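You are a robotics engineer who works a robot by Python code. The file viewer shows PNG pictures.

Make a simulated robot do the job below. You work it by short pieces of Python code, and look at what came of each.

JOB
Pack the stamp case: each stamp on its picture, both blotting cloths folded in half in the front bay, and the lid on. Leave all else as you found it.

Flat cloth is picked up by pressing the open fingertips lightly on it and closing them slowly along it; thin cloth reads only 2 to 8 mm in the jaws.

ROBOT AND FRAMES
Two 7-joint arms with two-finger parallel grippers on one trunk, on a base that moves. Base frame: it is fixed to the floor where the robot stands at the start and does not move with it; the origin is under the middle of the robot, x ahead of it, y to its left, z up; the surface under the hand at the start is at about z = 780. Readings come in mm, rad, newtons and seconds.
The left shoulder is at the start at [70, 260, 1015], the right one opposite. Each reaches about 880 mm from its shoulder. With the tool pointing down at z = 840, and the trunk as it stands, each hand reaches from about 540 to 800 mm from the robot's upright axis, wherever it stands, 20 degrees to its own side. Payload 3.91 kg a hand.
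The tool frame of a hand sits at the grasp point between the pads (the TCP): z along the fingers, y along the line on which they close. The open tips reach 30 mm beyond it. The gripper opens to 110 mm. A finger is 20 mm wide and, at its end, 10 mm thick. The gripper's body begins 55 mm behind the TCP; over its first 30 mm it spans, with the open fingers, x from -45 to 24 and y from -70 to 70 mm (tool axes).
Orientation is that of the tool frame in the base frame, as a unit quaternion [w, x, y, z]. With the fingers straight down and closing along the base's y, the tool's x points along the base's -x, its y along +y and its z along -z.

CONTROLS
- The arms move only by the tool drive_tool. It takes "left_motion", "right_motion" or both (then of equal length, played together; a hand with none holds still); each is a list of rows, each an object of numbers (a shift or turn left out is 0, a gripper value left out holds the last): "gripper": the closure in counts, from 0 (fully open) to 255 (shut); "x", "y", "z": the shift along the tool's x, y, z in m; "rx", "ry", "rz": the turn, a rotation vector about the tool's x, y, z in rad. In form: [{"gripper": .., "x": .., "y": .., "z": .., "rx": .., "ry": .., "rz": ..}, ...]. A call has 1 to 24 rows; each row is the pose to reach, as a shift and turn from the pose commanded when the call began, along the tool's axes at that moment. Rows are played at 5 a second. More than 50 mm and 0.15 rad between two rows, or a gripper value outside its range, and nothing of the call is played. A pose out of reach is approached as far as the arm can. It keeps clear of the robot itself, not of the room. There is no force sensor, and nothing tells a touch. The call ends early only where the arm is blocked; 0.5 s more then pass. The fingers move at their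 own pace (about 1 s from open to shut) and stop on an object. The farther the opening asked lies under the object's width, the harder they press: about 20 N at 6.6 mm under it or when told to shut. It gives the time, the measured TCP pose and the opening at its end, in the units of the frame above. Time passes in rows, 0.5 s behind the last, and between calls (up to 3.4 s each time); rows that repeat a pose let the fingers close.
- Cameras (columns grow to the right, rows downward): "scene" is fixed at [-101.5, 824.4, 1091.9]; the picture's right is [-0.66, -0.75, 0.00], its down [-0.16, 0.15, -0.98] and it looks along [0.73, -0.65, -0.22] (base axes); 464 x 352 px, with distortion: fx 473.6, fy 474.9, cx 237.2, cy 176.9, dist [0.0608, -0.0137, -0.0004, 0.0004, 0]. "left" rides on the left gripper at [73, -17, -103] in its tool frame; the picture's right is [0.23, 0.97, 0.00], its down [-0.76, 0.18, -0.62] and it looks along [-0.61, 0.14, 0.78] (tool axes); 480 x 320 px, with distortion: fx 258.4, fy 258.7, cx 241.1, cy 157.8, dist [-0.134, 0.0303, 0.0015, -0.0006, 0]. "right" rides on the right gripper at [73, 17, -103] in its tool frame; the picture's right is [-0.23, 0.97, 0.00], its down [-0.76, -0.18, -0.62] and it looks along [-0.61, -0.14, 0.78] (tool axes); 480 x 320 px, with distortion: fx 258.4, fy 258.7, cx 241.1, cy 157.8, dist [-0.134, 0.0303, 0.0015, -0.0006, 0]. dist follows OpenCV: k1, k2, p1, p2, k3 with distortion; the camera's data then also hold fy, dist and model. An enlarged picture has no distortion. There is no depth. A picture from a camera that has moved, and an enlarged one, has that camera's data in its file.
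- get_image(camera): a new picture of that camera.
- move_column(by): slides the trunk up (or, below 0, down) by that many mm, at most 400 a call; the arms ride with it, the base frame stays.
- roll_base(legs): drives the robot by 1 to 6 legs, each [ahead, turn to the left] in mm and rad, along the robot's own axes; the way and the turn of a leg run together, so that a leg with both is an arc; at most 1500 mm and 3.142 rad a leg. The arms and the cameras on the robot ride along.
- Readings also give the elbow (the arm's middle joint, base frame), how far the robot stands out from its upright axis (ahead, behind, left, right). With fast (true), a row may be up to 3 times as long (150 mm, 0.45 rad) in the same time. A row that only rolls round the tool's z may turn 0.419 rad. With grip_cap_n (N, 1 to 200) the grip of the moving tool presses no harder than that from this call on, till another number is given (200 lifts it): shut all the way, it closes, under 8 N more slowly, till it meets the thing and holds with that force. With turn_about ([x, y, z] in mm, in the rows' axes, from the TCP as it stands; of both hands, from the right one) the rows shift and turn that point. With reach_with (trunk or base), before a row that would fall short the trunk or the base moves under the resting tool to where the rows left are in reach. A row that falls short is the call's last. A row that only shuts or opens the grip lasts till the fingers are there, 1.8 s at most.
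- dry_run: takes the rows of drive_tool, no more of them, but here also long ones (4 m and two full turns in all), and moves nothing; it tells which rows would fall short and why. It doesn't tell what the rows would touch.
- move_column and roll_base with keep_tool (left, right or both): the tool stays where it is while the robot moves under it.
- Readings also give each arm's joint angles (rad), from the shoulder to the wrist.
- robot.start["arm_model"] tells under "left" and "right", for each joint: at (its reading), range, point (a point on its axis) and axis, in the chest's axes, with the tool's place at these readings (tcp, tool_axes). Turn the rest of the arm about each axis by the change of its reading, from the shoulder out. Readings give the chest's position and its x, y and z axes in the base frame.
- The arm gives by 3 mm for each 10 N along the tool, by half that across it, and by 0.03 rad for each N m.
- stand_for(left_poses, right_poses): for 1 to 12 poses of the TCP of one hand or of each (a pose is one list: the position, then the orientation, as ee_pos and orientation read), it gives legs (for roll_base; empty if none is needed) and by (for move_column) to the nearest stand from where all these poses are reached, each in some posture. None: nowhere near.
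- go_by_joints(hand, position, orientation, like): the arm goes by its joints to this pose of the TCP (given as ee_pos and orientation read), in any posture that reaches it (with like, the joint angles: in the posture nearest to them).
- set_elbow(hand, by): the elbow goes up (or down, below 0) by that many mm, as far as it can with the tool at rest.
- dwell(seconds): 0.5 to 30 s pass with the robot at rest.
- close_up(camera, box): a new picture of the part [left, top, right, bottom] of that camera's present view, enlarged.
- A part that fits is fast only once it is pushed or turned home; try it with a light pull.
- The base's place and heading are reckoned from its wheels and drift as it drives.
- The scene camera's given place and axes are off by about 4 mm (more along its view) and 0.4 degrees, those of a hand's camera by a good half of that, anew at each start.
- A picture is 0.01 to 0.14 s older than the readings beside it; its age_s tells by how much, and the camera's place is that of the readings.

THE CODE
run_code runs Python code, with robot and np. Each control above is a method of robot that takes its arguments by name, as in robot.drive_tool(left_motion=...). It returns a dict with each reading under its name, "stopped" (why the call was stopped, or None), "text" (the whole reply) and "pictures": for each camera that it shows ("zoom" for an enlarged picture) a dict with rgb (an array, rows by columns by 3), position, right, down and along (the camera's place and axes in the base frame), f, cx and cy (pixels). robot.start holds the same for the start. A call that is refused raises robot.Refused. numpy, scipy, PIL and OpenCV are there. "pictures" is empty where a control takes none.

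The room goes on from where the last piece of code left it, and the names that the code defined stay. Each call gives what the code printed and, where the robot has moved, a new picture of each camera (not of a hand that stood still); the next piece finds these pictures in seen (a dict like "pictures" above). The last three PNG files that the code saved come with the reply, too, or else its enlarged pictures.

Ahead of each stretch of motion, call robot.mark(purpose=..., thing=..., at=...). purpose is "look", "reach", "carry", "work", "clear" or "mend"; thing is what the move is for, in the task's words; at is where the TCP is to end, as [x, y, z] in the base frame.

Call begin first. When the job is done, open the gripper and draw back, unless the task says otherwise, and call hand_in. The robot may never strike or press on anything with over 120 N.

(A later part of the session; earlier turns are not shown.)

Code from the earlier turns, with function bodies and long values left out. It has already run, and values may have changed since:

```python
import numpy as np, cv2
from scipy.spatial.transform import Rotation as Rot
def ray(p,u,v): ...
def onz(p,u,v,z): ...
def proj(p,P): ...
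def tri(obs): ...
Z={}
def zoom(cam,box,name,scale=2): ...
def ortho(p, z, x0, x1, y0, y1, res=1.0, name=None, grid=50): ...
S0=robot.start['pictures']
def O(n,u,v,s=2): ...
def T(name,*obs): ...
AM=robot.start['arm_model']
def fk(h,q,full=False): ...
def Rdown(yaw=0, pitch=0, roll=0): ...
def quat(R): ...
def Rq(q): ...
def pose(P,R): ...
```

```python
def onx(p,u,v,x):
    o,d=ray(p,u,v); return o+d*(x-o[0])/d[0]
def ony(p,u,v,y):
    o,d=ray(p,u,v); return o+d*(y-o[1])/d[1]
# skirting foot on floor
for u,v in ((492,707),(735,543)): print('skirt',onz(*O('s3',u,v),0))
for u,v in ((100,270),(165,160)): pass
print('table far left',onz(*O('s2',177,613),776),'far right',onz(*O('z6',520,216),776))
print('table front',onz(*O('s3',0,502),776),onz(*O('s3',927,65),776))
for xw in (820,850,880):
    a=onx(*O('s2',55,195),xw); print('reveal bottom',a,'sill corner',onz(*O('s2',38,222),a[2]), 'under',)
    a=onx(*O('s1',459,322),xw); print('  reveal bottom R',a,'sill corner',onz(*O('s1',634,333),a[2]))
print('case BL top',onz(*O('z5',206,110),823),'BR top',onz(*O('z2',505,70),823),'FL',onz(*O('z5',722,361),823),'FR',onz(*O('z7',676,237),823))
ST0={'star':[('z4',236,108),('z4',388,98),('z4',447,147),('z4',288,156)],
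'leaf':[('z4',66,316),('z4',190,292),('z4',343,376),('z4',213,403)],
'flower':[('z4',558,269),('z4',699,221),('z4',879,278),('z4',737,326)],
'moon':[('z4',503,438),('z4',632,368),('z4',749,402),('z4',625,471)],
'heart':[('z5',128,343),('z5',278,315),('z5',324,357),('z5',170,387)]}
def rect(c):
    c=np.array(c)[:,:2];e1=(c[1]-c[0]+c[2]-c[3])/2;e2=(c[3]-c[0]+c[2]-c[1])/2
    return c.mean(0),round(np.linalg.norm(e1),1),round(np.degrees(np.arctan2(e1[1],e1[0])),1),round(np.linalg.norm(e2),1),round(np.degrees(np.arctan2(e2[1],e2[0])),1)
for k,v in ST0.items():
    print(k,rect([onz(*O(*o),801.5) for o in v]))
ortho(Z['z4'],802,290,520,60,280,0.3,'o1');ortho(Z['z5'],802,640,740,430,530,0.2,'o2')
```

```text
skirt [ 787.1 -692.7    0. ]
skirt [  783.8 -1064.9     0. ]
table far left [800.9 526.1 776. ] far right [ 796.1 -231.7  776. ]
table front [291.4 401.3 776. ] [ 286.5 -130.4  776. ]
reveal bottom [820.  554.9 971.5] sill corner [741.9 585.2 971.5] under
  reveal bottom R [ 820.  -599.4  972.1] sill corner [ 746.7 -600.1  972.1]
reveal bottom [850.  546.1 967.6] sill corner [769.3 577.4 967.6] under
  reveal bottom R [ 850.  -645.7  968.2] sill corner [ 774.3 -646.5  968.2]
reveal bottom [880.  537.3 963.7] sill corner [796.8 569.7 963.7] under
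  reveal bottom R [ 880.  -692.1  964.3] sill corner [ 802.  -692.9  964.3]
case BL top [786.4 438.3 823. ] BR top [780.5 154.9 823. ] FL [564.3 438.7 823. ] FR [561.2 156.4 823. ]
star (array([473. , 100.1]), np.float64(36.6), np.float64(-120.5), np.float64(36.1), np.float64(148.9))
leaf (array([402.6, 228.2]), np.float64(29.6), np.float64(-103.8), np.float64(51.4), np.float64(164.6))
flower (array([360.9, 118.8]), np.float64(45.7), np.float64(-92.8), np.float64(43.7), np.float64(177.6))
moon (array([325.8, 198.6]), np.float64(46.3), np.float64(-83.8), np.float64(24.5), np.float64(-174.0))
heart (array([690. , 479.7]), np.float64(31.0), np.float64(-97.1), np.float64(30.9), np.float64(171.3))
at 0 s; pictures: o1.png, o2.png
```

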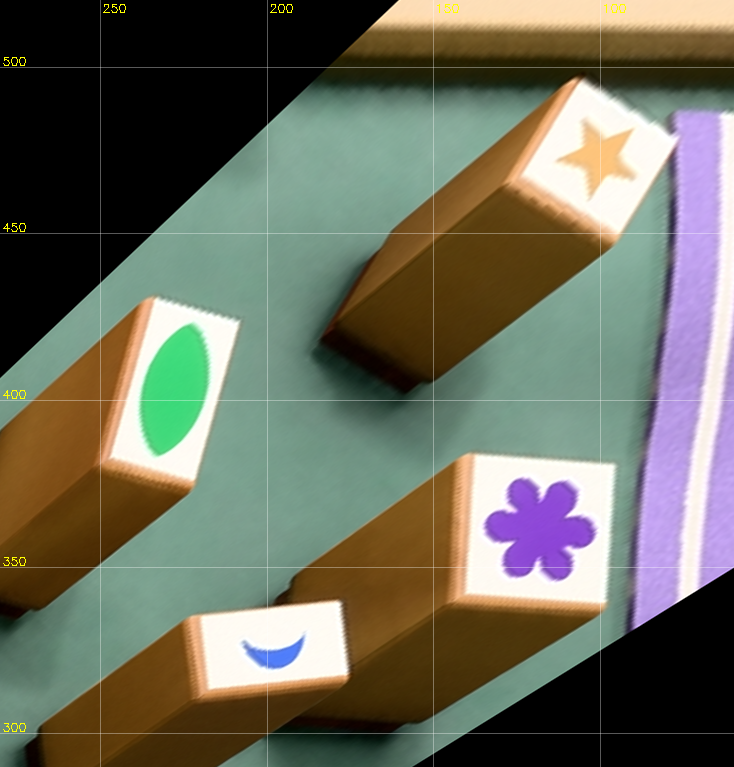

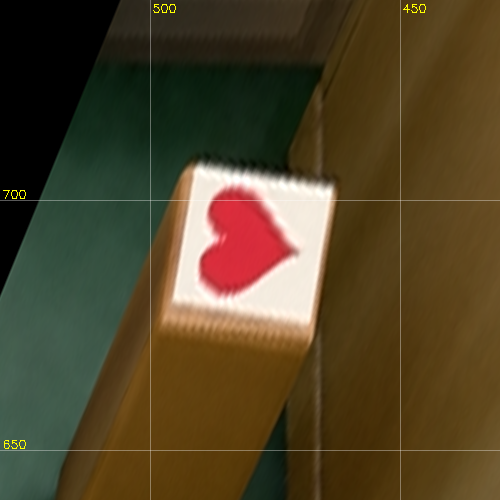

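```python
from scipy.optimize import least_squares
def ik(h,P,R,q0,chest=(0,0,1014),head=0,w=0.02):
    m=AM[h];lo,hi=np.array(m['range']).T
    Rb=Rot.from_euler('z',head,degrees=True).as_matrix()
    Pl=Rb.T@(np.array(P,float)-np.array(chest));Rl=Rb.T@R
    q0=np.clip(q0,lo+.03,hi-.03)
    def f(q):
        p,r=fk(h,q);return np.r_[(p-Pl)/100,Rot.from_matrix(r@Rl.T).as_rotvec(),w*0.1*(q-q0)]
    s=least_squares(f,q0,bounds=(lo+.02,hi-.02),max_nfev=80)
    e=f(s.x);return s.x,np.linalg.norm(e[:3])*100,np.linalg.norm(e[3:6])
def tcp(tip,R): return np.array(tip,float)-30*R[:,2]
L=40
keys={'heart':([690,480,795],Rdown(-8,L)),'p_heart':([745,195,810],Rdown(0,L)),
'star':([471,101,795],Rdown(-31,L)),'star2':([471,101,795],Rdown(-121,L)),'p_star':([745,356,810],Rdown(0,L)),
'leaf':([402,228,795],Rdown(-15,L)),'flower':([361,119,795],Rdown(-2,L)),'flower2':([361,119,795],Rdown(-92,L)),'moon':([326,198,795],Rdown(-84,L)),'p_moon':([745,404,810],Rdown(0,L))}
np.set_printoptions(precision=2,suppress=True,linewidth=150)
for cz in (1114,1214,1290):
    print('chest',cz)
    for k,(tip,R) in keys.items():
        q,e,a=ik('left',tcp(tip,R),R,np.array(AM['left']['at']),(0,0,cz))
        print('  ',k,q,round(e,1),round(a,3),fk('left',q,True)[2][3].round()+[0,0,cz])
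```

```text
chest 1114
   heart [-1.13  2.54  0.    1.47  0.19 -0.06  2.43] 5.0 0.025 [ 366.  473. 1219.]
   p_heart [-1.13  2.55  0.59  1.74 -0.13 -0.2   2.51] 92.1 0.366 [ 373.  458. 1228.]
   star [-1.13  2.55  0.56  2.32 -0.08 -0.41  2.17] 48.7 0.306 [ 373.  459. 1227.]
   star2 [-1.13  2.55  0.58  2.05 -0.1   0.22  0.93] 49.8 0.326 [ 373.  458. 1228.]
   p_star [-1.13  2.55  0.39  1.57 -0.12 -0.16  2.51] 38.4 0.131 [ 372.  463. 1224.]
   leaf [-1.13  2.55  0.26  2.49  0.02 -0.79  2.29] 18.0 0.231 [ 370.  466. 1222.]
   flower [-1.13  2.55  0.56  2.49 -0.2  -0.44  2.7 ] 47.6 0.693 [ 373.  459. 1227.]
   flower2 [-1.13  2.55  0.41  2.36  0.02 -0.09  1.24] 18.7 0.012 [ 372.  462. 1224.]
   moon [-1.13  2.24  0.31  2.46 -0.04 -0.16  1.07] 0.0 0.0 [ 301.  552. 1190.]
   p_moon [-1.13  2.55  0.31  1.5  -0.09 -0.13  2.51] 30.1 0.074 [ 371.  465. 1223.]
chest 1214
   heart [-1.13  2.55  0.02  1.58  0.06 -0.13  2.43] 85.6 0.146 [ 367.  472. 1319.]
   p_heart [-1.13  2.55  0.47  1.78 -0.06 -0.18  2.52] 161.5 0.355 [ 372.  461. 1325.]
   star [-1.13  2.55  0.41  2.25 -0.01 -0.26  2.1 ] 122.4 0.374 [ 372.  462. 1324.]
   star2 [-1.13  2.55  0.43  2.1  -0.03  0.07  0.84] 123.0 0.398 [ 372.  462. 1325.]
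   p_star [-1.13  2.55  0.27  1.63 -0.03 -0.16  2.52] 113.7 0.151 [ 370.  466. 1322.]
   leaf [-1.13  2.55  0.15  2.36  0.05 -0.46  2.26] 62.6 0.433 [ 369.  469. 1321.]
   flower [-1.13  2.55  0.35  2.46 -0.05 -0.41  2.56] 117.3 0.695 [ 371.  464. 1323.]
   flower2 [-1.13  2.55  0.29  2.32  0.04 -0.08  1.16] 100.1 0.1 [ 370.  465. 1322.]
   moon [-1.13  2.55  0.08  2.35  0.12 -0.11  1.14] 63.7 0.206 [ 368.  470. 1320.]
   p_moon [-1.13  2.55  0.2   1.59 -0.01 -0.14  2.52] 106.7 0.094 [ 369.  467. 1321.]
chest 1290
   heart [-1.13  2.54  0.    1.63  0.04 -0.13  2.42] 151.7 0.196 [ 365.  475. 1394.]
   p_heart [-1.13  2.55  0.39  1.81 -0.04 -0.17  2.52] 219.5 0.351 [ 372.  463. 1400.]
   star [-1.13  2.55  0.33  2.22  0.01 -0.21  2.08] 184.8 0.397 [ 371.  464. 1399.]
   star2 [-1.13  2.55  0.35  2.12 -0.02  0.02  0.79] 185.3 0.42 [ 371.  464. 1399.]
   p_star [-1.13  2.55  0.21  1.68 -0.01 -0.15  2.52] 175.6 0.176 [ 369.  467. 1397.]
   leaf [-1.13  2.55  0.1   2.28  0.04 -0.31  2.26] 126.7 0.519 [ 368.  470. 1396.]
   flower [-1.13  2.55  0.26  2.4  -0.02 -0.31  2.53] 178.0 0.72 [ 370.  466. 1398.]
   flower2 [-1.13  2.55  0.23  2.3   0.03 -0.08  1.13] 165.1 0.158 [ 370.  467. 1398.]
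   moon [-1.13  2.55  0.06  2.31  0.08 -0.09  1.14] 131.7 0.268 [ 367.  471. 1396.]
   p_moon [-1.13  2.55  0.15  1.63 -0.   -0.14  2.53] 169.2 0.135 [ 369.  469. 1397.]
at 0 s; pictures: none, as the robot has not moved
```

```python
for cz in (914,964,1014):
    print('chest',cz)
    for k,(tip,R) in keys.items():
        q,e,a=ik('left',tcp(tip,R),R,np.array(AM['left']['at']),(0,0,cz))
        print('  ',k,q,round(e,1),round(a,3),fk('left',q,True)[2][3].round()+[0,0,cz])
qn=np.array([0.8,0.7,-1.0,1.6,0,0,0.])
rng=np.random.default_rng(0)
def ikall(h,P,R,chest,head=0,n=25):
    lo,hi=np.array(AM[h]['range']).T;out=[]
    for i in range(n):
        q0=lo+(hi-lo)*(0.15+0.7*rng.random(7))
        q,e,a=ik(h,P,R,q0,chest,head)
        if e<1 and a<.01: out.append((np.min(np.minimum(q-lo,hi-q)),q))
    out.sort(key=lambda t:-t[0]);return out
for cz in (1014,1214):
    print('chest',cz)
    for k,(tip,R) in keys.items():
        o=ikall('left',tcp(tip,R),R,(0,0,cz),n=12)
        for mgn,q in o[:2]: print('  ',k,q,round(mgn,2),fk('left',q,True)[2][3].round()+[0,0,cz])
        if not o: print('  ',k,'none')
```

```text
chest 914
   heart [-0.77  2.3   0.48  1.52 -0.5   0.18  2.17] 0.0 0.0 [ 272.  533. 1083.]
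   p_heart [-1.13  2.55  1.16  1.63 -0.73 -0.23  2.51] 15.7 0.284 [ 373.  449. 1043.]
   star [-1.13  2.55  1.54  2.47 -1.19 -0.29  2.92] 3.2 0.08 [ 369.  447. 1054.]
   star2 [-1.13  2.55  1.24  1.78 -0.82  0.85  0.96] 0.6 0.014 [ 373.  448. 1045.]
   p_star [-0.95  2.54  0.78  1.45 -0.74  0.03  2.46] 0.0 0.0 [ 347.  455. 1086.]
   leaf [-0.38  2.55  0.54  2.49 -0.55  0.12  2.89] 19.0 0.363 [ 213.  459. 1204.]
   flower [-0.68  2.55  1.01  2.49 -0.63  0.16  2.98] 31.3 0.724 [ 288.  451. 1160.]
   flower2 [-0.73  2.35  0.84  2.45 -0.37  0.29  1.7 ] 0.0 0.0 [ 273.  514. 1110.]
   moon [-0.3   2.43  0.08  2.49 -0.    0.46  1.54] 6.4 0.114 [ 186.  504. 1181.]
   p_moon [-0.87  2.54  0.56  1.42 -0.57  0.12  2.46] 0.0 0.0 [ 333.  460. 1100.]
chest 964
   heart [-0.87  2.28  0.47  1.54 -0.42  0.11  2.16] 0.0 0.0 [ 283.  539. 1108.]
   p_heart [-1.13  2.55  0.98  1.67 -0.53 -0.24  2.52] 22.4 0.312 [ 374.  451. 1088.]
   star [-1.13  2.55  1.28  2.47 -0.96 -0.46  2.8 ] 4.5 0.109 [ 372.  448. 1096.]
   star2 [-1.13  2.55  1.05  1.83 -0.59  0.75  1.  ] 2.5 0.05 [ 374.  450. 1090.]
   p_star [-1.01  2.54  0.73  1.48 -0.65 -0.05  2.49] 0.0 0.0 [ 357.  456. 1116.]
   leaf [-0.54  2.55  0.47  2.49 -0.47 -0.02  2.8 ] 21.3 0.404 [ 257.  461. 1226.]
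   flower [-0.88  2.55  1.03  2.49 -0.67  0.02  2.98] 32.7 0.735 [ 333.  450. 1161.]
   flower2 [-0.88  2.36  0.81  2.46 -0.36  0.15  1.59] 0.0 0.0 [ 302.  511. 1129.]
   moon [-0.5   2.4   0.09  2.49 -0.    0.34  1.41] 7.1 0.131 [ 231.  514. 1196.]
   p_moon [-0.96  2.52  0.56  1.45 -0.51  0.04  2.46] 0.0 0.0 [ 345.  466. 1125.]
chest 1014
   heart [-0.98  2.27  0.47  1.53 -0.34  0.04  2.14] 0.0 0.0 [ 296.  541. 1133.]
   p_heart [-1.13  2.55  0.82  1.7  -0.34 -0.24  2.52] 37.5 0.347 [ 374.  454. 1133.]
   star [-1.13  2.55  0.98  2.44 -0.6  -0.59  2.56] 8.0 0.158 [ 374.  451. 1138.]
   star2 [-1.13  2.55  0.86  1.9  -0.37  0.59  1.01] 8.6 0.131 [ 374.  453. 1135.]
   p_star [-1.1   2.55  0.7   1.49 -0.57 -0.12  2.49] 0.0 0.0 [ 369.  456. 1141.]
   leaf [-0.7   2.55  0.39  2.49 -0.36 -0.22  2.68] 22.2 0.403 [ 298.  463. 1240.]
   flower [-1.09  2.55  1.06  2.49 -0.72 -0.16  2.98] 33.0 0.716 [ 368.  450. 1152.]
   flower2 [-1.03  2.37  0.78  2.45 -0.34  0.03  1.48] 0.0 0.0 [ 327.  508. 1143.]
   moon [-0.69  2.35  0.12  2.49 -0.    0.18  1.28] 5.8 0.11 [ 266.  525. 1202.]
   p_moon [-1.05  2.52  0.56  1.45 -0.45 -0.04  2.46] 0.0 0.0 [ 358.  468. 1148.]
chest 1014
   heart [ 1.74  1.06 -1.82  1.48 -0.8  -0.1   1.84] 0.66 [ 279.  576. 1043.]
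   heart [ 1.37  1.05 -1.2   1.43 -1.06 -0.24  1.67] 0.41 [281. 574. 983.]
   p_heart [ 1.7   0.43 -1.7   1.42 -1.11 -0.45  2.49] 0.35 [ 424.  390. 1057.]
   p_heart [ 0.85  0.   -0.32  1.52  0.51 -1.68 -0.19] 0.33 [374. 252. 788.]
   star [ 1.96  0.42 -2.    2.47 -1.02 -0.67  2.98] 0.03 [ 405.  388. 1139.]
   star [ 1.94  0.43 -1.97  2.47 -1.06 -0.66  2.98] 0.02 [ 406.  390. 1132.]
   star2 [ 1.85  0.57 -2.    1.77 -0.73  0.7   0.87] 0.57 [ 394.  441. 1094.]
   star2 [ 1.86  0.57 -2.01  1.77 -0.73  0.7   0.87] 0.56 [ 394.  441. 1096.]
   p_star [ 1.7   0.75 -1.71  1.42 -0.97 -0.32  2.18] 0.49 [ 366.  495. 1049.]
   p_star [ 0.85  0.02  0.33  1.51 -0.29 -1.67 -0.04] 0.34 [374. 279. 788.]
   leaf none
   flower none
   flower2 [ 1.87  0.88 -1.97  2.45 -0.62  0.04  1.51] 0.06 [ 325.  534. 1080.]
   flower2 [ 1.54  0.91 -1.49  2.46 -0.93  0.07  1.55] 0.05 [ 325.  541. 1009.]
   moon none
   p_moon [ 0.96  0.1   0.1   1.34  1.09 -1.66 -1.21] 0.35 [396. 302. 824.]
   p_moon [ 0.88  0.06  0.39  1.47 -0.15 -1.66 -0.25] 0.35 [378. 295. 795.]
chest 1214
   heart [ 1.1   0.96 -1.48  1.23 -0.5  -0.18  1.54] 0.97 [ 288.  552. 1108.]
   heart [ 0.93  0.93 -1.13  1.21 -0.63 -0.25  1.38] 0.84 [ 276.  547. 1077.]
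   p_heart [ 0.83  0.33 -0.76  1.24 -0.66 -1.01  1.33] 0.73 [355. 361. 985.]
   p_heart [ 0.78  0.29 -0.66  1.25 -0.6  -1.06  1.2 ] 0.69 [347. 351. 971.]
   star [ 0.63  0.59 -1.07  2.14 -0.96 -1.08  1.73] 0.38 [276. 449. 957.]
   star [ 0.42  0.48 -0.74  2.13 -1.17 -1.11  1.62] 0.29 [233. 415. 908.]
   star2 [ 1.37  0.5  -1.89  1.48 -0.82  0.49  0.5 ] 0.64 [ 408.  414. 1136.]
   star2 [ 1.3   0.51 -1.74  1.46 -0.96  0.44  0.43] 0.5 [ 401.  417. 1116.]
   p_star [ 1.24  0.69 -1.59  1.22 -0.59 -0.44  1.87] 0.87 [ 364.  478. 1113.]
   p_star [ 1.23  0.7  -1.57  1.22 -0.6  -0.45  1.86] 0.87 [ 362.  479. 1110.]
   leaf [ 0.81  0.98 -1.87  2.39  0.43 -1.21  1.1 ] 0.13 [ 234.  558. 1045.]
   leaf [ 0.15  0.85 -0.73  2.39 -0.68 -1.21  1.52] 0.12 [132. 531. 955.]
   flower [ 0.29  0.47 -1.1   2.38 -0.7  -1.81  1.8 ] 0.14 [183. 408. 883.]
   flower [-0.03  0.2  -0.55  2.38 -1.23 -1.79  1.74] 0.13 [ 83. 321. 840.]
   flower2 [ 0.85  0.85 -1.35  2.13 -0.88 -0.2   0.92] 0.38 [ 279.  525. 1041.]
   flower2 [ 0.95  0.86 -1.49  2.13 -0.79 -0.19  0.93] 0.38 [ 290.  527. 1059.]
   moon [ 0.22  0.94 -0.54  2.25 -1.18 -0.22  0.83] 0.27 [147. 555. 988.]
   moon [ 0.81  1.14 -1.45  2.25 -0.66 -0.2   0.85] 0.26 [ 208.  590. 1087.]
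   p_moon [ 1.    0.72 -1.09  1.14 -0.69 -0.5   1.51] 0.78 [ 332.  490. 1064.]
   p_moon [ 0.94  0.7  -0.95  1.14 -0.72 -0.54  1.43] 0.75 [ 328.  485. 1050.]
at 0 s; pictures: none, as the robot has not moved
```

```python
robot.mark(purpose='reach',thing='heart stamp',at=[468,427,1160])
st=robot.move_column(by=230)
print(st['text'])
```

```text
clock: 3.4
left_ee_pos: [468.4, 426.9, 1159.6]
left_orientation: [0.0, 0.0, 1.0, -0.001]
left_grip_width: 109.8
left_joint angles: [-0.499, 2.433, 0.412, 1.894, -1.051, 0.6, 2.459]
left_elbow: [236.1, 496.5, 1490.8]
right_ee_pos: [456.8, -14.5, 1263.7]
right_orientation: [0.0, 0.0, 1.0, 0.0]
right_grip_width: 110.1
right_joint angles: [2.564, -0.021, -2.098, 1.635, -0.934, 0.956, -3.007]
right_elbow: [285.2, -223.7, 1553.1]
trunk travel left (down, up): [-755.0, 185.0]
robot x, y, heading: [2.9, -2.0, -0.002]
stands out: [522.0, 284.0, 580.0, 326.0]
chest position: [-0.1, 0.3, 1245.4]
chest axes: [[1.0, 0.0, -0.0002], [0.0, 1.0, -0.0003], [0.0002, 0.0003, 1.0]]
at 3 s; pictures: scene, right, left
```

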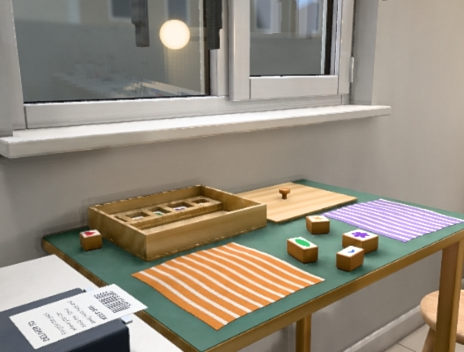

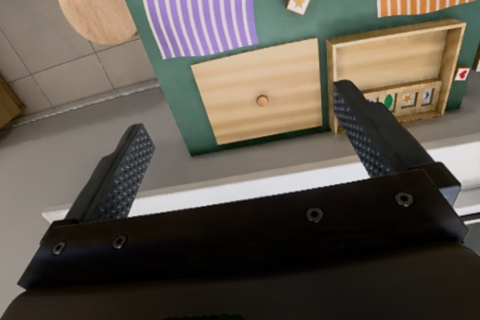

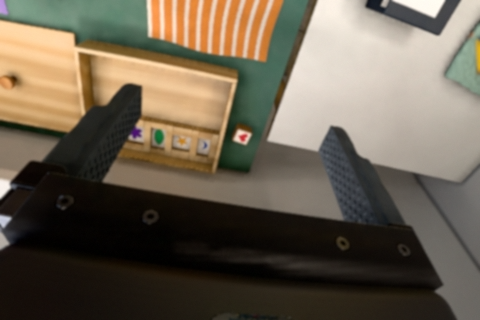

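```python
S1=dict(seen)
zoom('left',[120,95,264,191],'l3');
zoom('right',[365,55,480,132],'r4');
zoom('scene',[100,182,230,262],'z8');
```

```text
l3 3.22 times; it has an f, cx and cy of its own (320, 480, 3) 832.1 405.3 210.1
r4 3.29 times; it has an f, cx and cy of its own (320, 480, 3) 850.2 -422.0 398.5
z8 3.59 times; it has an f, cx and cy of its own (354, 464, 3) 1698.2 489.6 16.1
at 3 s; pictures: l3.png, r4.png, z8.png
```

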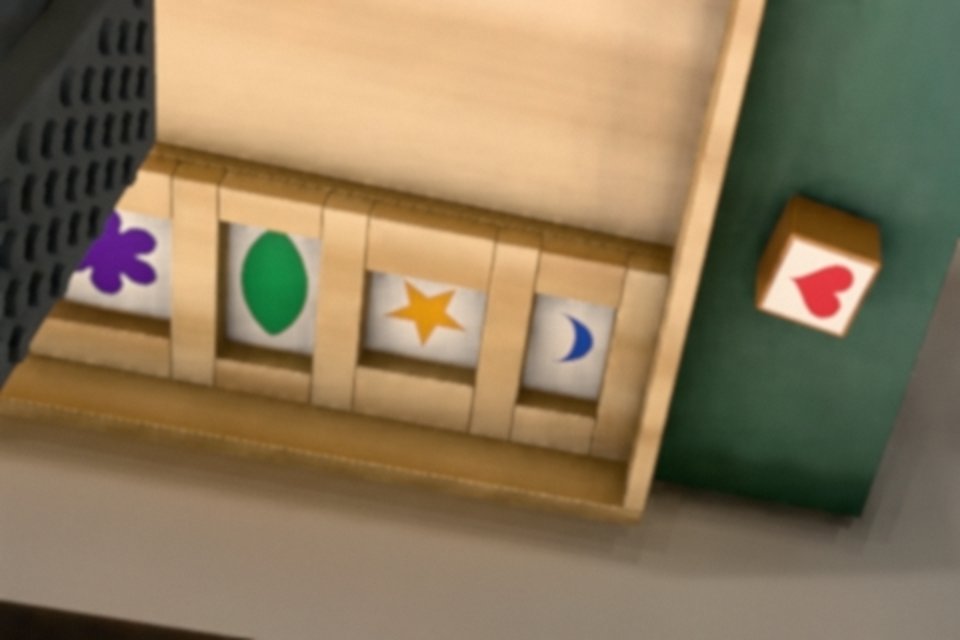

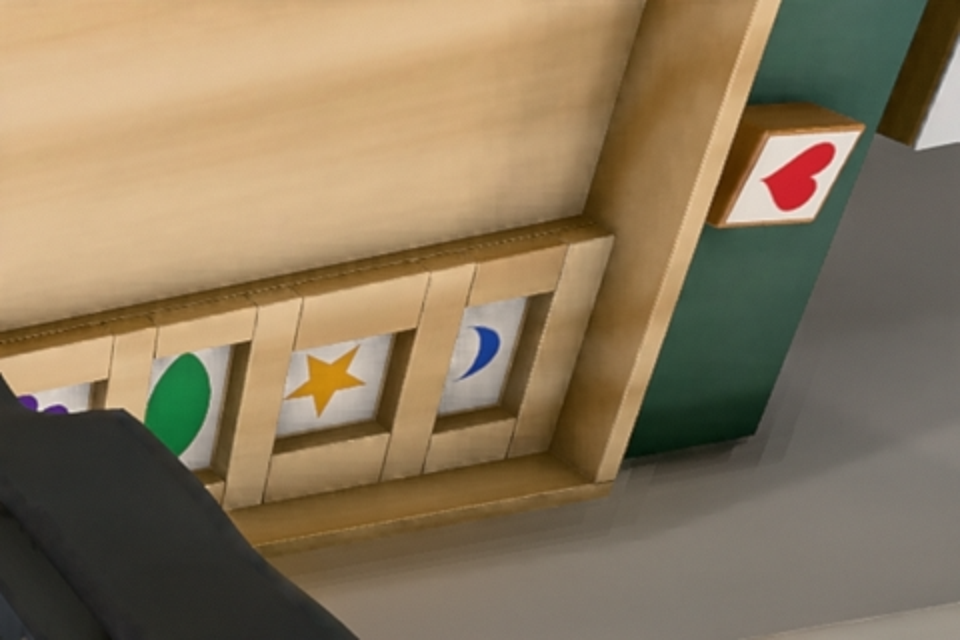

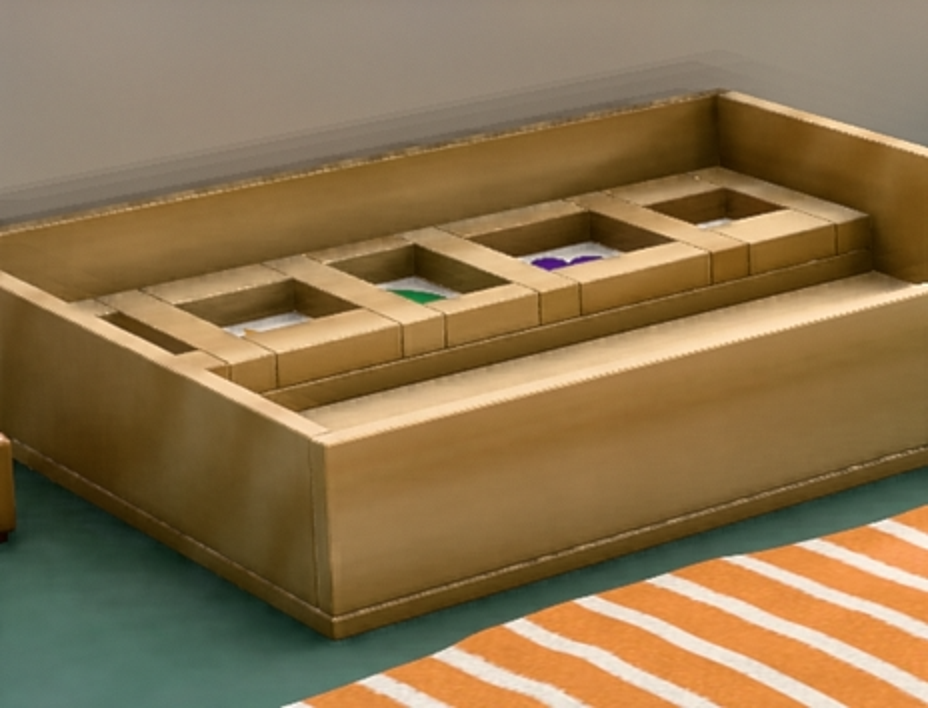

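```python
zoom('left',[60,20,270,120],'l4');
zoom('right',[300,0,480,100],'r5');
zoom('right',[20,170,140,250],'r6');
```

```text
l4 2.07 times; it has an f, cx and cy of its own (320, 480, 3) 535.4 417.3 358.4
r5 2.19 times; it has an f, cx and cy of its own (320, 480, 3) 565.5 -131.0 415.3
r6 3.33 times; it has an f, cx and cy of its own (320, 480, 3) 860.3 823.4 -31.5
at 3 s; pictures: l4.png, r5.png, r6.png
```

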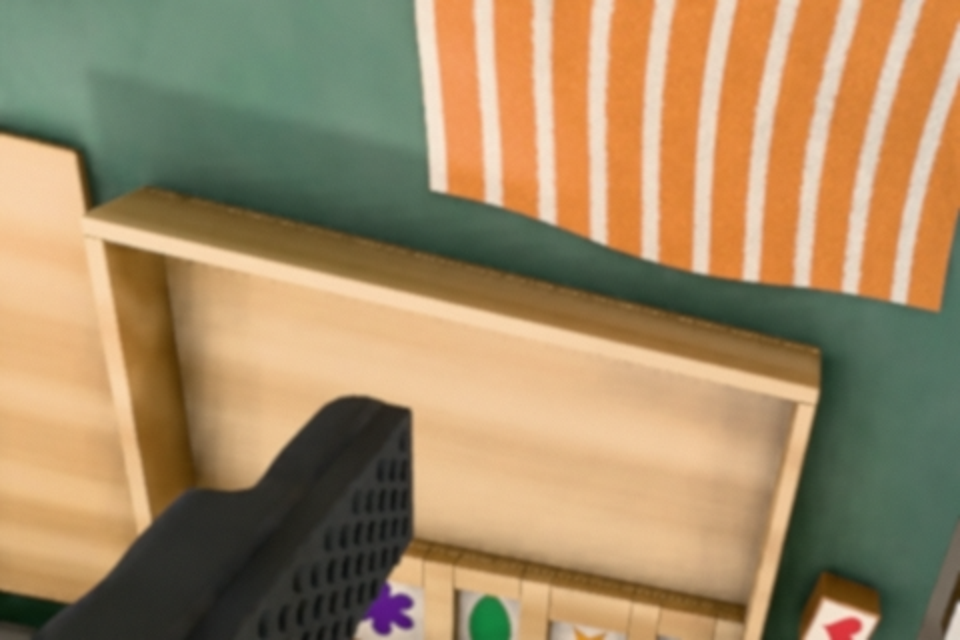

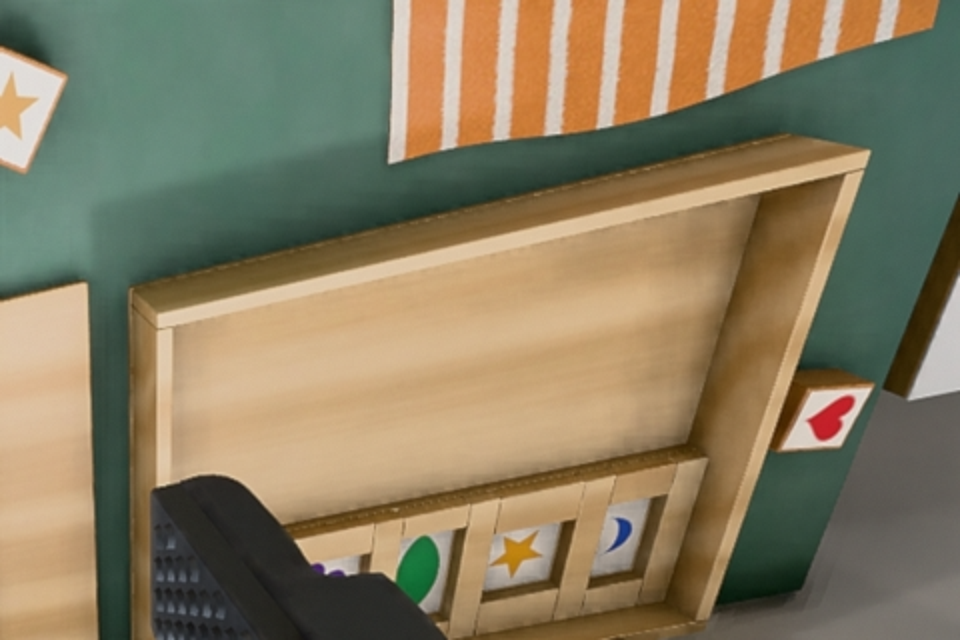

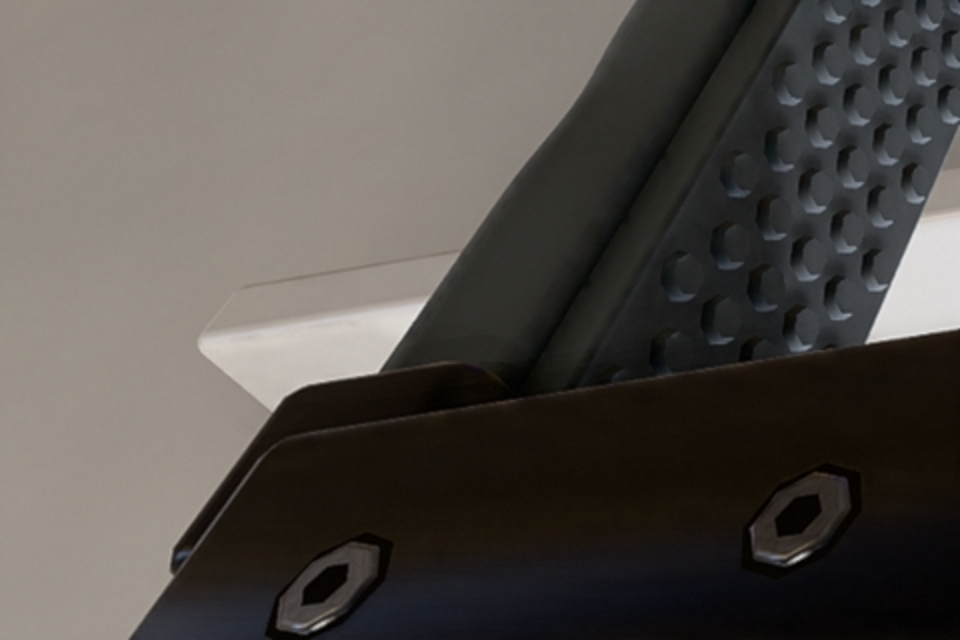

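```python
VIEW={}  # zoom name -> (camera, poseid)
for n in ('z1','z2','z4','z5','z6','z7','z8','s1','s2','s3'): VIEW[n]=('scene','s')
for n in ('z3','r1','r2','r3'): VIEW[n]=('right','R0')
for n in ('l1','l2'): VIEW[n]=('left','L0')
for n in ('r4','r5','r6'): VIEW[n]=('right','R1')
for n in ('l3','l4'): VIEW[n]=('left','L1')
OBS=[]
def add(view,d):
    for k,(u,v) in d.items(): OBS.append((view,k,(u+.5)/2-.5,(v+.5)/2-.5))
add('z1',{'s8':(266,464),'s7':(343,452),'s6':(552,400),'s5':(625,381),'s4':(781,344),'s3':(850,329),'f6':(371,322),'f7':(172,367),'n6':(489,373),'n7':(286,420),'n4':(742,330),'f4':(573,265),'f2':(866,209),'f3':(659,254),'f8':(79,378),'n8':(215,442)})
add('z2',{'s4':(187,403),'s3':(254,389),'s2':(471,338),'s1':(535,323),'s0':(679,290),'f2':(272,269),'f3':(66,314),'n2':(417,320),'n3':(206,370),'f0':(496,231),'f1':(361,262),'n0':(601,266),'n1':(464,299),'BRt':(505,69)})
add('z5',{'FLt':(722,361),'FLb':(729,605),'BLt':(205,109),'heartc':(216,350),'hearttip':(272,339)})
add('z7',{'FRt':(676,237),'FRb':(673,504),'lidFL':(797,444)})
add('z6',{'lidFR':(878,341),'orR':(50,635)})
add('z4',{'starc':(340,124),'puL':(356,95)})
add('z3',{'f6':(635,421),'n6':(697,290),'f7':(815,396),'n7':(892,262),'n4':(478,301),'n5':(637,277),'s6':(724,220),'s5':(655,232),'s7':(933,186),'s4':(494,259),'s3':(423,270)})
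add('r1',{'starc':(351,249)})
add('r2',{'FRt':(305,305),'FRb':(226,231),'orR':(726,26)})
add('r3',{'lidFL':(941,37),'lidFR':(88,216),'puL':(535,79)})
add('l1',{'FLt':(541,416),'FLb':(547,249),'orL':(836,175)})
add('l2',{'orR':(580,224)})
add('r4',{'s3':(113,336),'s4':(156,327),'s5':(257,306),'s6':(302,297),'s7':(429,272),'s8':(475,263),'s9':(569,244),'n6':(294,350),'n7':(417,328),'f7':(390,432),'f6':(272,456),'n8':(466,306),'n9':(554,292),'f9':(517,417),'f8':(433,434),'n5':(251,341),'n4':(153,358),'f5':(226,481),'BLt':(611,494),'hearttip':(761,180)})
add('l3',{'n6':(366,269),'n7':(487,290),'f7':(473,385),'f6':(358,366),'n8':(535,293),'n9':(617,307),'f9':(595,417),'f8':(516,404),'n4':(219,219),'n5':(319,238),'f5':(311,373),'f4':(216,357),'BLt':(641,522),'hearttip':(791,279)})
add('l4',{'FRt':(83,215),'FRb':(147,187),'FLt':(819,390),'FLb':(820,349),'orR':(430,190),'orL':(940,311),'lidFL':(76,153)})
add('r5',{'FRt':(156,314),'FRb':(131,288),'FLt':(870,151),'FLb':(787,134),'orR':(388,164),'orL':(934,28),'lidFL':(87,283)})
OBS=[o for o in OBS if o[1]!='heartc']
CP0=dict(x0=561,y0=157,yaw=0,zt=776,W=284,D=224,H=48,hb=24,ub=138,uc=178,d0=17,d1=24,d2=28,d3=20,d4=25,
  v0=22,v1=56,v2=70,v3=118,v4=132,v5=166,v6=180,v7=220,v8=234,v9=262)
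FREE0={'hearttip':[688,470,804],'lidFL':[551,135,784],'lidFR':[552,-155,784],'orR':[535,272,778],'orL':[535,490,778],'starc':[470,102,804],'puL':[540,8,777]}
def casept(c,k):
    T_={'FLt':(0,c['W'],c['H']),'FLb':(0,c['W'],0),'FRt':(0,0,c['H']),'FRb':(0,0,0),'BLt':(c['D'],c['W'],c['H']),'BRt':(c['D'],0,c['H'])}
    if k in T_: p=T_[k]
    else:
        i=int(k[1]);v=c['v%d'%i];d=c['d%d'%(i//2)]
        p=({'s':c['ub'],'f':c['uc']+d,'n':c['uc']-d}[k[0]],v,c['hb'])
    return c2b(c,p)
def c2b(c,p):
    a=np.radians(c['yaw']);return np.array([c['x0']+p[0]*np.cos(a)-p[1]*np.sin(a),c['y0']+p[0]*np.sin(a)+p[1]*np.cos(a),c['zt']+p[2]])
def corr(p,off,poff=None):
    # off: camera-frame offset (mm, deg); poff: base-frame pose noise (mm,deg)
    Rm=np.array([p['right'],p['down'],p['along']],float).T
    U,_,Vt=np.linalg.svd(Rm);Rm=U@Vt
    pos=np.array(p['position'],float)+Rm@off[:3];Rn=Rm@Rot.from_rotvec(np.radians(off[3:])).as_matrix()
    if poff is not None:
        pos=pos+poff[:3];Rn=Rot.from_rotvec(np.radians(poff[3:])).as_matrix()@Rn
    q=dict(p);q.update(position=pos,right=Rn[:,0],down=Rn[:,1],along=Rn[:,2]);return q
EXTRA=[]
def BA(verbose=True):
    global CP,FREE,CAM,POFF
    ck=list(CP0);fk_=list(FREE0);pids=sorted({VIEW[o[0]][1] for o in OBS if VIEW[o[0]][0]!='scene'})
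    x0=np.r_[[CP0[k] for k in ck],np.ravel([FREE0[k] for k in fk_]),np.zeros(18+6*len(pids))]
    def un(x):
        c=dict(zip(ck,x));i=len(ck);F={k:x[i+3*j:i+3*j+3] for j,k in enumerate(fk_)};i+=3*len(fk_)
        cam={k:x[i+6*j:i+6*j+6] for j,k in enumerate(('scene','left','right'))};i+=18
        po={k:x[i+6*j:i+6*j+6] for j,k in enumerate(pids)};return c,F,cam,po
    views=sorted({o[0] for o in OBS})
    def f(x,rep=False):
        c,F,cam,po=un(x);r=[]
        for vw in views:
            cn,pid=VIEW[vw];p=corr(Z[vw],cam[cn],po.get(pid));ob=[o for o in OBS if o[0]==vw]
            P=np.array([F[o[1]] if o[1] in F else casept(c,o[1]) for o in ob])
            e=proj(p,P)-np.array([o[2:] for o in ob]);r.append(e.ravel()/0.8)
            if rep: print(vw,'rms',e.std().round(2),[(o[1],ee.round(1)) for o,ee in zip(ob,e) if np.abs(ee).max()>1.8])
        r.append(cam['scene']/[2.5,2.5,4,.25,.25,.25])
        for k in('left','right'): r.append(cam[k]/[1.5,1.5,2,.17,.17,.17])
        for k in pids: r.append(po[k]/[.6,.6,.6,.08,.08,.08])
        for g in EXTRA: r.append(np.atleast_1d(g(c,F,cam,po)))
        r.append((x[:len(ck)]-x0[:len(ck)])/30)
        return np.concatenate(r)
    s=least_squares(f,x0,loss='soft_l1',f_scale=2.0,x_scale='jac')
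    CP,FREE,CAM,POFF=un(s.x);sd=np.sqrt(np.diag(np.linalg.inv(s.jac.T@s.jac)))
    if verbose:
        f(s.x,True);print({k:(round(float(v),1),round(float(e),1)) for (k,v),e in zip(CP.items(),sd)});print(FREE);print(CAM);print(POFF)
BA()
def C(n):
    cn,pid=VIEW[n];return corr(Z[n],CAM[cn],POFF.get(pid))
def OC(n,u,v,s=2): return (C(n),(u+.5)/s-.5,(v+.5)/s-.5)
T('sill top corner',OC('s1',634,333),OC('r6',201,343));T('sill low corner',OC('s1',632,404),OC('r6',240,288));
```

```text
l1 rms 0.15 []
l2 rms 0.09 []
l3 rms 0.51 []
l4 rms 0.45 []
r1 rms 0.01 []
r2 rms 0.37 []
r3 rms 0.26 []
r4 rms 0.57 []
r5 rms 0.52 []
z1 rms 0.79 [('s7', array([ 1., -3.]))]
z2 rms 1.15 [('BRt', array([-4.8, -0.7]))]
z3 rms 0.85 [('f7', array([ 2.1, -0.4])), ('s6', array([2.3, 0.1]))]
z4 rms 0.24 []
z5 rms 0.83 [('FLt', array([-2. ,  0.8]))]
z6 rms 1.13 [('orR', array([ 2.6, -0.2]))]
z7 rms 0.47 []
{'x0': (560.7, 1.6), 'y0': (154.7, 1.3), 'yaw': (-0.5, 0.1), 'zt': (779.7, 1.9), 'W': (285.1, 0.9), 'D': (224.4, 0.9), 'H': (48.5, 0.3), 'hb': (23.7, 0.3), 'ub': (138.5, 0.5), 'uc': (178.7, 0.6), 'd0': (16.9, 0.3), 'd1': (23.6, 0.3), 'd2': (28.0, 0.2), 'd3': (20.3, 0.2), 'd4': (24.1, 0.2), 'v0': (21.7, 0.4), 'v1': (55.0, 0.4), 'v2': (70.7, 0.4), 'v3': (118.2, 0.5), 'v4': (133.2, 0.5), 'v5': (165.5, 0.6), 'v6': (180.4, 0.6), 'v7': (220.1, 0.7), 'v8': (235.3, 0.8), 'v9': (263.3, 0.9)}
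{'hearttip': array([690.53, 469.61, 806.69]), 'lidFL': array([551.6 , 133.31, 788.02]), 'lidFR': array([ 549.85, -151.75,  788.27]), 'orR': array([535.06, 269.47, 780.66]), 'orL': array([534.53, 486.82, 781.4 ]), 'starc': array([470.63,  99.88, 807.67]), 'puL': array([539.63,   7.43, 779.66])}
{'scene': array([ 1.21, -3.78, -5.26,  0.1 ,  0.  ,  0.06]), 'left': array([-0.76, -0.81, -0.09,  0.12, -0.01, -0.03]), 'right': array([ 1.25,  0.13,  2.18, -0.11, -0.12,  0.13])}
{'L0': array([ 0.09, -0.51, -0.41, -0.02,  0.01, -0.01]), 'L1': array([-0.16,  0.35,  0.33,  0.01,  0.01,  0.02]), 'R0': array([-0.01, -0.12,  0.09,  0.01, -0.03, -0.01]), 'R1': array([ 0.18,  0.27, -0.22, -0.02,  0.01, -0.02])}
sill top corner [ 750.47 -610.93  978.09] [0.4 0.4]
sill low corner [ 751.44 -614.99  951.68] [0.2 0.2]
at 3 s; pictures: none, as the robot has not moved
```

```python
CP0.update(CP); FREE0.update({k:list(v) for k,v in FREE.items()})
EXTRA.append(lambda c,F,cam,po:(c['zt']-780)/1.5)
ZT=807.5
for k,v in ST0.items(): print(k,rect([onz(*OC(*o),ZT-0.7) for o in v]))
print('heart l3',rect([onz(*OC('l3',*o),ZT) for o in [(791,236),(877,266),(839,334),(761,306)]]))
print('heart r4',rect([onz(*OC('r4',*o),ZT) for o in [(770,135),(859,130),(812,219),(725,223)]]))
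print('star r1',rect([onz(*OC('r1',*o),ZT) for o in [(316,105),(491,179),(380,383),(214,317)]]))
PK=dict(heart=0,flower=1,leaf=2,star=3,moon=4)
def pocket(k):
    i=PK[k];return c2b(CP,(CP['uc'],(CP['v%d'%(2*i)]+CP['v%d'%(2*i+1)])/2,CP['hb']))
for k in PK: print(k,pocket(k))
L=32
Rg=Rdown(-8,L);Pg=tcp([690,479,800],Rg)
Pa=Pg-60*Rg[:,2]+[0,0,25]
CH=(0,0,1245)
o=ikall('left',Pa,Rg,CH,n=20)
q0=np.array(st['left_joint angles'])
for mg,q in o[:6]: print(q,round(mg,2),fk('left',q,True)[2][3]+CH)
q1=o[0][1]
for t in np.linspace(0,1,11):
    P,R,pts,_=fk('left',q0+(q1-q0)*t,True);print(round(t,1),P+CH,R[:,2],'elbow',pts[3]+CH,'wrist',pts[5]+CH)
```

```text
star (array([471.25,  99.37]), np.float64(36.7), np.float64(-120.6), np.float64(36.5), np.float64(148.7))
leaf (array([400.33, 228.37]), np.float64(29.7), np.float64(-103.9), np.float64(51.8), np.float64(164.4))
flower (array([358.48, 118.69]), np.float64(45.9), np.float64(-92.8), np.float64(44.0), np.float64(177.3))
moon (array([323.07, 198.93]), np.float64(46.4), np.float64(-83.7), np.float64(24.6), np.float64(-174.2))
heart (array([689.77, 479.93]), np.float64(31.1), np.float64(-97.1), np.float64(31.2), np.float64(171.2))
heart l3 (array([691.34, 478.39]), np.float64(29.1), np.float64(80.2), np.float64(29.2), np.float64(-9.1))
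heart r4 (array([691.27, 478.24]), np.float64(27.8), np.float64(79.8), np.float64(28.6), np.float64(-8.9))
star r1 (array([470.72,  99.63]), np.float64(34.1), np.float64(58.1), np.float64(34.1), np.float64(-31.6))
heart [739.75 191.41 803.39]
flower [740.24 247.51 803.39]
leaf [740.72 302.44 803.39]
star [741.17 353.36 803.39]
moon [741.6  402.4  803.39]
[ 1.46  1.01 -1.83  1.39 -0.66 -0.12  1.78] 0.73 [ 292.73  565.52 1211.49]
[ 1.16  1.02 -1.3   1.35 -0.87 -0.24  1.6 ] 0.6 [ 279.18  565.79 1162.51]
[ 1.15  1.02 -1.3   1.35 -0.87 -0.24  1.6 ] 0.6 [ 279.07  565.72 1161.97]
[ 1.14  1.01 -1.27  1.35 -0.88 -0.25  1.59] 0.58 [ 278.51  565.32 1159.16]
[ 0.96  0.97 -0.93  1.32 -1.01 -0.35  1.47] 0.46 [ 273.69  557.47 1126.31]
[ 0.93  0.95 -0.86  1.31 -1.03 -0.37  1.44] 0.43 [ 273.11  555.12 1119.65]
0.0 [ 467.68  426.07 1159.32] [ 0.  0. -1.] elbow [ 236.14  496.79 1490.92] wrist [ 467.6   425.75 1349.32]
0.1 [ 457.39  513.18 1169.74] [ 0.15 -0.02 -0.99] elbow [ 174.79  540.57 1478.39] wrist [ 429.22  516.96 1357.61]
0.2 [ 436.58  585.25 1155.88] [ 0.27 -0.04 -0.96] elbow [ 122.81  577.46 1446.54] wrist [ 385.94  592.61 1338.86]
0.3 [ 417.42  635.38 1118.22] [ 0.35 -0.06 -0.93] elbow [  86.3   606.3  1399.92] wrist [ 350.21  647.13 1295.54]
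0.4 [ 410.02  659.77 1063.65] [ 0.41 -0.09 -0.91] elbow [  69.32  626.31 1345.03] wrist [ 331.58  677.44 1235.8 ]
0.5 [ 419.74  658.48 1002.9 ] [ 0.45 -0.13 -0.88] elbow [  73.38  637.09 1289.36] wrist [ 334.6   683.31 1170.93]
0.6 [446.67 635.44 947.08] [ 0.46 -0.17 -0.87] elbow [  97.22  638.67 1240.39] wrist [ 358.4  667.3 1112.3]
0.7 [486.98 597.81 904.98] [ 0.47 -0.19 -0.86] elbow [ 137.12  631.47 1204.6 ] wrist [ 397.89  634.34 1068.77]
0.8 [535.56 554.56 881.8 ] [ 0.47 -0.19 -0.86] elbow [ 187.5   616.22 1186.64] wrist [ 446.01  590.88 1045.39]
0.9 [588.27 514.73 880.01] [ 0.49 -0.15 -0.86] elbow [ 241.66  593.88 1188.92] wrist [ 496.06  543.86 1043.56]
1.0 [642.77 485.64 901.33] [ 0.52 -0.07 -0.85] elbow [ 292.73  565.52 1211.49] wrist [ 543.11  499.62 1062.48]
at 3 s; pictures: none, as the robot has not moved
```

```python
print('white table corner',tri([(S1['left'],267,140),(S0['scene'],54,254)]))
print('label corner',tri([(S1['left'],436,18),(S0['scene'],147,307)]),'dark corner',tri([(S1['left'],438,34),(S0['scene'],78,287)]))
Ra=Rdown(-9,22);Pa=np.array([615,488,960.])
o=ikall('left',Pa,Ra,CH,n=20)
for mg,q in o[:4]: print(q,round(mg,2),fk('left',q,True)[2][3]+CH)
q1=o[0][1]
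for t in np.linspace(0,1,11):
    P,R,pts,_=fk('left',q0+(q1-q0)*t,True);print(round(t,1),P+CH,R[:,2],'elbow',pts[3]+CH)
ortho(S1['left'],800,300,900,450,1100,1.0,'o1');
```

```text
white table corner (array([709.86, 540.94, 773.62]), [1.471171883959496, 1.4711718839594392])
label corner (array([341.71, 632.25, 877.53]), [62.13466970330231, 62.13466970330215]) dark corner (array([379.22, 664.23, 885.93]), [35.564122466055956, 35.564122466055984])
[ 1.58  1.02 -1.73  1.41 -1.05 -0.06  1.8 ] 0.42 [ 293.74  566.62 1242.33]
[ 1.28  1.   -1.19  1.35 -1.28 -0.23  1.66] 0.19 [ 291.52  563.37 1190.51]
[ 1.26  1.   -1.15  1.35 -1.29 -0.25  1.65] 0.17 [ 291.65  562.59 1186.85]
[ 1.18  0.98 -1.    1.33 -1.36 -0.3   1.62] 0.11 [ 292.58  558.71 1172.24]
0.0 [ 467.68  426.07 1159.32] [ 0.  0. -1.] elbow [ 236.14  496.79 1490.92]
0.1 [ 451.93  514.7  1175.39] [ 0.14 -0.01 -0.99] elbow [ 171.95  540.2  1480.09]
0.2 [ 425.37  585.89 1165.31] [ 0.24 -0.02 -0.97] elbow [ 117.91  576.85 1448.72]
0.3 [ 401.87  633.35 1130.41] [ 0.31 -0.06 -0.95] elbow [  80.59  605.61 1401.95]
0.4 [ 392.21  654.28 1078.88] [ 0.35 -0.1  -0.93] elbow [  64.26  625.73 1346.99]
0.5 [ 401.39  649.87 1022.55] [ 0.37 -0.16 -0.91] elbow [  70.25  636.77 1292.1 ]
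0.6 [428.49 625.03 972.98] [ 0.37 -0.21 -0.9 ] elbow [  96.79  638.73 1245.39]
0.7 [468.62 587.55 938.6 ] [ 0.36 -0.23 -0.9 ] elbow [ 139.38  631.94 1213.72]
0.8 [515.86 546.61 923.9 ] [ 0.34 -0.23 -0.91] elbow [ 191.48  617.05 1201.76]
0.9 [565.57 511.12 930.61] [ 0.34 -0.17 -0.92] elbow [ 245.48  594.93 1211.54]
1.0 [615. 488. 960.] [ 0.37 -0.06 -0.93] elbow [ 293.74  566.62 1242.33]
at 3 s; pictures: o1.png
```

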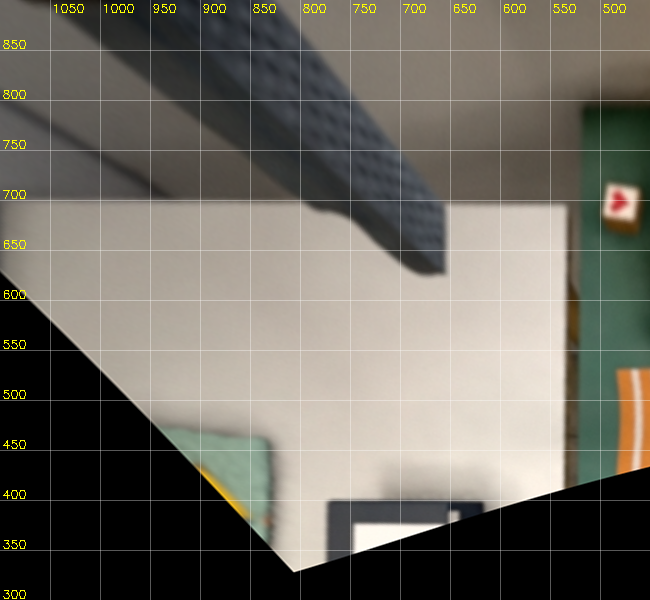

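```python
from scipy.spatial.transform import Slerp
CMD={'left':None,'right':(np.array(st['right_ee_pos'],float),Rq(st['right_orientation']))}
GR={'left':0.,'right':0.}
def cnt(w): return float(np.clip(255*(1-w/110.),0,255))
def dense(h,wps,blend):
    # wps: list of (P,R,grip counts or None); rounded corners
    P=[CMD[h][0]]+[np.array(w[0],float) for w in wps];R=[CMD[h][1]]+[w[1] for w in wps]
    g=[GR[h]]
    for w in wps: g.append(g[-1] if len(w)<3 or w[2] is None else w[2])
    n=len(wps);S=np.linspace(0,n,n*100+1)
    Pd=np.stack([np.interp(S,range(n+1),np.array(P)[:,i]) for i in range(3)],1)
    for k in range(1,n):
        b=blend[k-1] if hasattr(blend,'__len__') else blend
        l0=np.linalg.norm(P[k]-P[k-1]);l1=np.linalg.norm(P[k+1]-P[k])
        if b<=0 or l0<1e-6 or l1<1e-6: continue
        a0=min(.5,b/l0);a1=min(.5,b/l1);A=P[k]+(P[k-1]-P[k])*a0;B=P[k]+(P[k+1]-P[k])*a1
        m=(S>=k-a0)&(S<=k+a1);t=np.where(S[m]<k,.5*(S[m]-(k-a0))/a0,.5+.5*(S[m]-k)/a1)[:,None]
        Pd[m]=(1-t)**2*A+2*t*(1-t)*P[k]+t*t*B
    Rd=Slerp(range(n+1),Rot.from_matrix(np.array(R)))(S)
    return S,Pd,Rd,np.interp(S,range(n+1),g)
def plan(paths,v=42,w=0.125,blend=30,vend=10,v0=18,acc=14):
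    D={h:dense(h,wp,blend) for h,wp in paths.items()}
    ds=None
    for h,(S,Pd,Rd,g) in D.items():
        d=np.maximum(np.linalg.norm(np.diff(Pd,axis=0),axis=1),(Rd[1:]*Rd[:-1].inv()).magnitude()*v/w)
        ds=d if ds is None else np.maximum(ds,d)
    ds=ds+1e-6;s=np.r_[0,np.cumsum(ds)];sm=(s[1:]+s[:-1])/2
    vv=np.minimum(v,np.minimum(np.sqrt((v0*.6)**2+2*acc*sm),np.sqrt((vend*.6)**2+2*acc*.7*(s[-1]-sm))))
    t=np.r_[0,np.cumsum(ds/vv)];N=max(1,int(np.ceil(t[-1])))
    idx=np.interp(np.arange(1,N+1)*t[-1]/N,t,np.arange(len(t)))
    out={}
    for h,(S,Pd,Rd,g) in D.items():
        I=np.arange(len(S));Rs=Slerp(I,Rd)(np.clip(idx,0,I[-1]))
        out[h]=[(np.array([np.interp(i,I,Pd[:,j]) for j in range(3)]),Rs[k].as_matrix(),float(np.interp(i,I,g))) for k,i in enumerate(idx)]
    return out
def rows(h,seq):
    P0,R0=CMD[h];o=[]
    for P,R,g in seq:
        d=R0.T@(P-P0)/1000;r=Rot.from_matrix(R0.T@R).as_rotvec()
        o.append(dict(x=float(d[0]),y=float(d[1]),z=float(d[2]),rx=float(r[0]),ry=float(r[1]),rz=float(r[2]),gripper=float(g)))
    return o
def report(r):
    for h in('left','right'):
        P=np.array(r[h+'_ee_pos']);R=Rq(r[h+'_orientation'])
        print(h,P,'err',P-CMD[h][0],'rot',np.degrees(Rot.from_matrix(R@CMD[h][1].T).as_rotvec()),'grip',r[h+'_grip_width'],'q',np.array(r[h+'_joint angles']),'elbow',r[h+'_elbow'])
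    print('t',r['clock'],'stopped',r['stopped'],'chest',r['chest position'],r['robot x, y, heading'],r['stands out'])
def play(seqs,dry=False,quiet=False,**kw):
    global st
    n=len(next(iter(seqs.values())))
    if dry:
        step=int(np.ceil(n/24));ii=list(range(n-1,-1,-step))[::-1]
        r=robot.dry_run(**{h+'_motion':rows(h,[s[i] for i in ii]) for h,s in seqs.items()});print(n,'rows;',r['text']);return r
    for a in range(0,n,24):
        r=robot.drive_tool(**{h+'_motion':rows(h,s[a:a+24]) for h,s in seqs.items()},**kw);st=r
        for h,s in seqs.items():
            P,R,g=s[a:a+24][-1];CMD[h]=(P,R);GR[h]=g
        bad=r['stopped'] or any(np.linalg.norm(np.array(r[h+'_ee_pos'])-CMD[h][0])>6 for h in seqs)
        if bad: print(r['text']);report(r);raise RuntimeError('short')
    if not quiet: report(r)
    return r
def hold(h,g,n=1): return [(CMD[h][0],CMD[h][1],g)]*n
def snap(cam,box,name,pid,scale=2):
    p=zoom(cam,box,name,scale);VIEW[name]=(cam,pid if cam!='scene' else 's');return p
def view(cam,pts,name,pid=None,margin=12,pic=None):
    p=pic or robot.get_image(camera=cam)['pictures'][cam];uv=proj(p,pts);H_,W_=p['rgb'].shape[:2]
    lo=np.maximum(uv.min(0)-margin,0);hi=np.minimum(uv.max(0)+margin,[W_,H_])
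    return snap(cam,[int(lo[0]),int(lo[1]),int(hi[0]),int(hi[1])],name,pid)
robot.mark(purpose='reach',thing='heart stamp',at=[670,482,825])
st=robot.go_by_joints(hand='left',position=list(Pa),orientation=quat(Ra),like=[1.58,1.02,-1.73,1.41,-1.05,-0.06,1.8])
CMD['left']=(Pa.copy(),Ra.copy());print(st['text']);report(st)
```

```text
clock: 7.9
left_ee_pos: [615.4, 487.5, 959.1]
left_orientation: [0.19, 0.078, 0.978, -0.014]
left_grip_width: 109.8
left_joint angles: [1.573, 1.021, -1.723, 1.412, -1.049, -0.068, 1.796]
left_elbow: [292.0, 569.1, 1240.4]
right_ee_pos: [456.7, -14.7, 1264.0]
right_orientation: [0.0, 0.0, 1.0, 0.0]
right_grip_width: 110.1
right_joint angles: [2.562, -0.021, -2.096, 1.637, -0.934, 0.955, -3.007]
right_elbow: [291.1, -225.1, 1554.4]
trunk travel left (down, up): [-755.0, 185.0]
robot x, y, heading: [2.9, -2.1, -0.002]
stands out: [645.0, 284.0, 636.0, 326.0]
chest position: [0.4, 0.3, 1245.9]
chest axes: [[1.0, 0.0, -0.0002], [0.0, 1.0, -0.0001], [0.0002, 0.0001, 1.0]]
left [615.4 487.5 959.1] err [ 0.4 -0.5 -0.9] rot [ 0.13  0.   -0.09] grip 109.8 q [ 1.57  1.02 -1.72  1.41 -1.05 -0.07  1.8 ] elbow [292.0, 569.1, 1240.4]
right [ 456.7  -14.7 1264. ] err [-0.1 -0.2  0.3] rot [0. 0. 0.] grip 110.1 q [ 2.56 -0.02 -2.1   1.64 -0.93  0.95 -3.01] elbow [291.1, -225.1, 1554.4]
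t 7.9 stopped None chest [0.4, 0.3, 1245.9] [2.9, -2.1, -0.002] [645.0, 284.0, 636.0, 326.0]
at 8 s; pictures: scene, left
```

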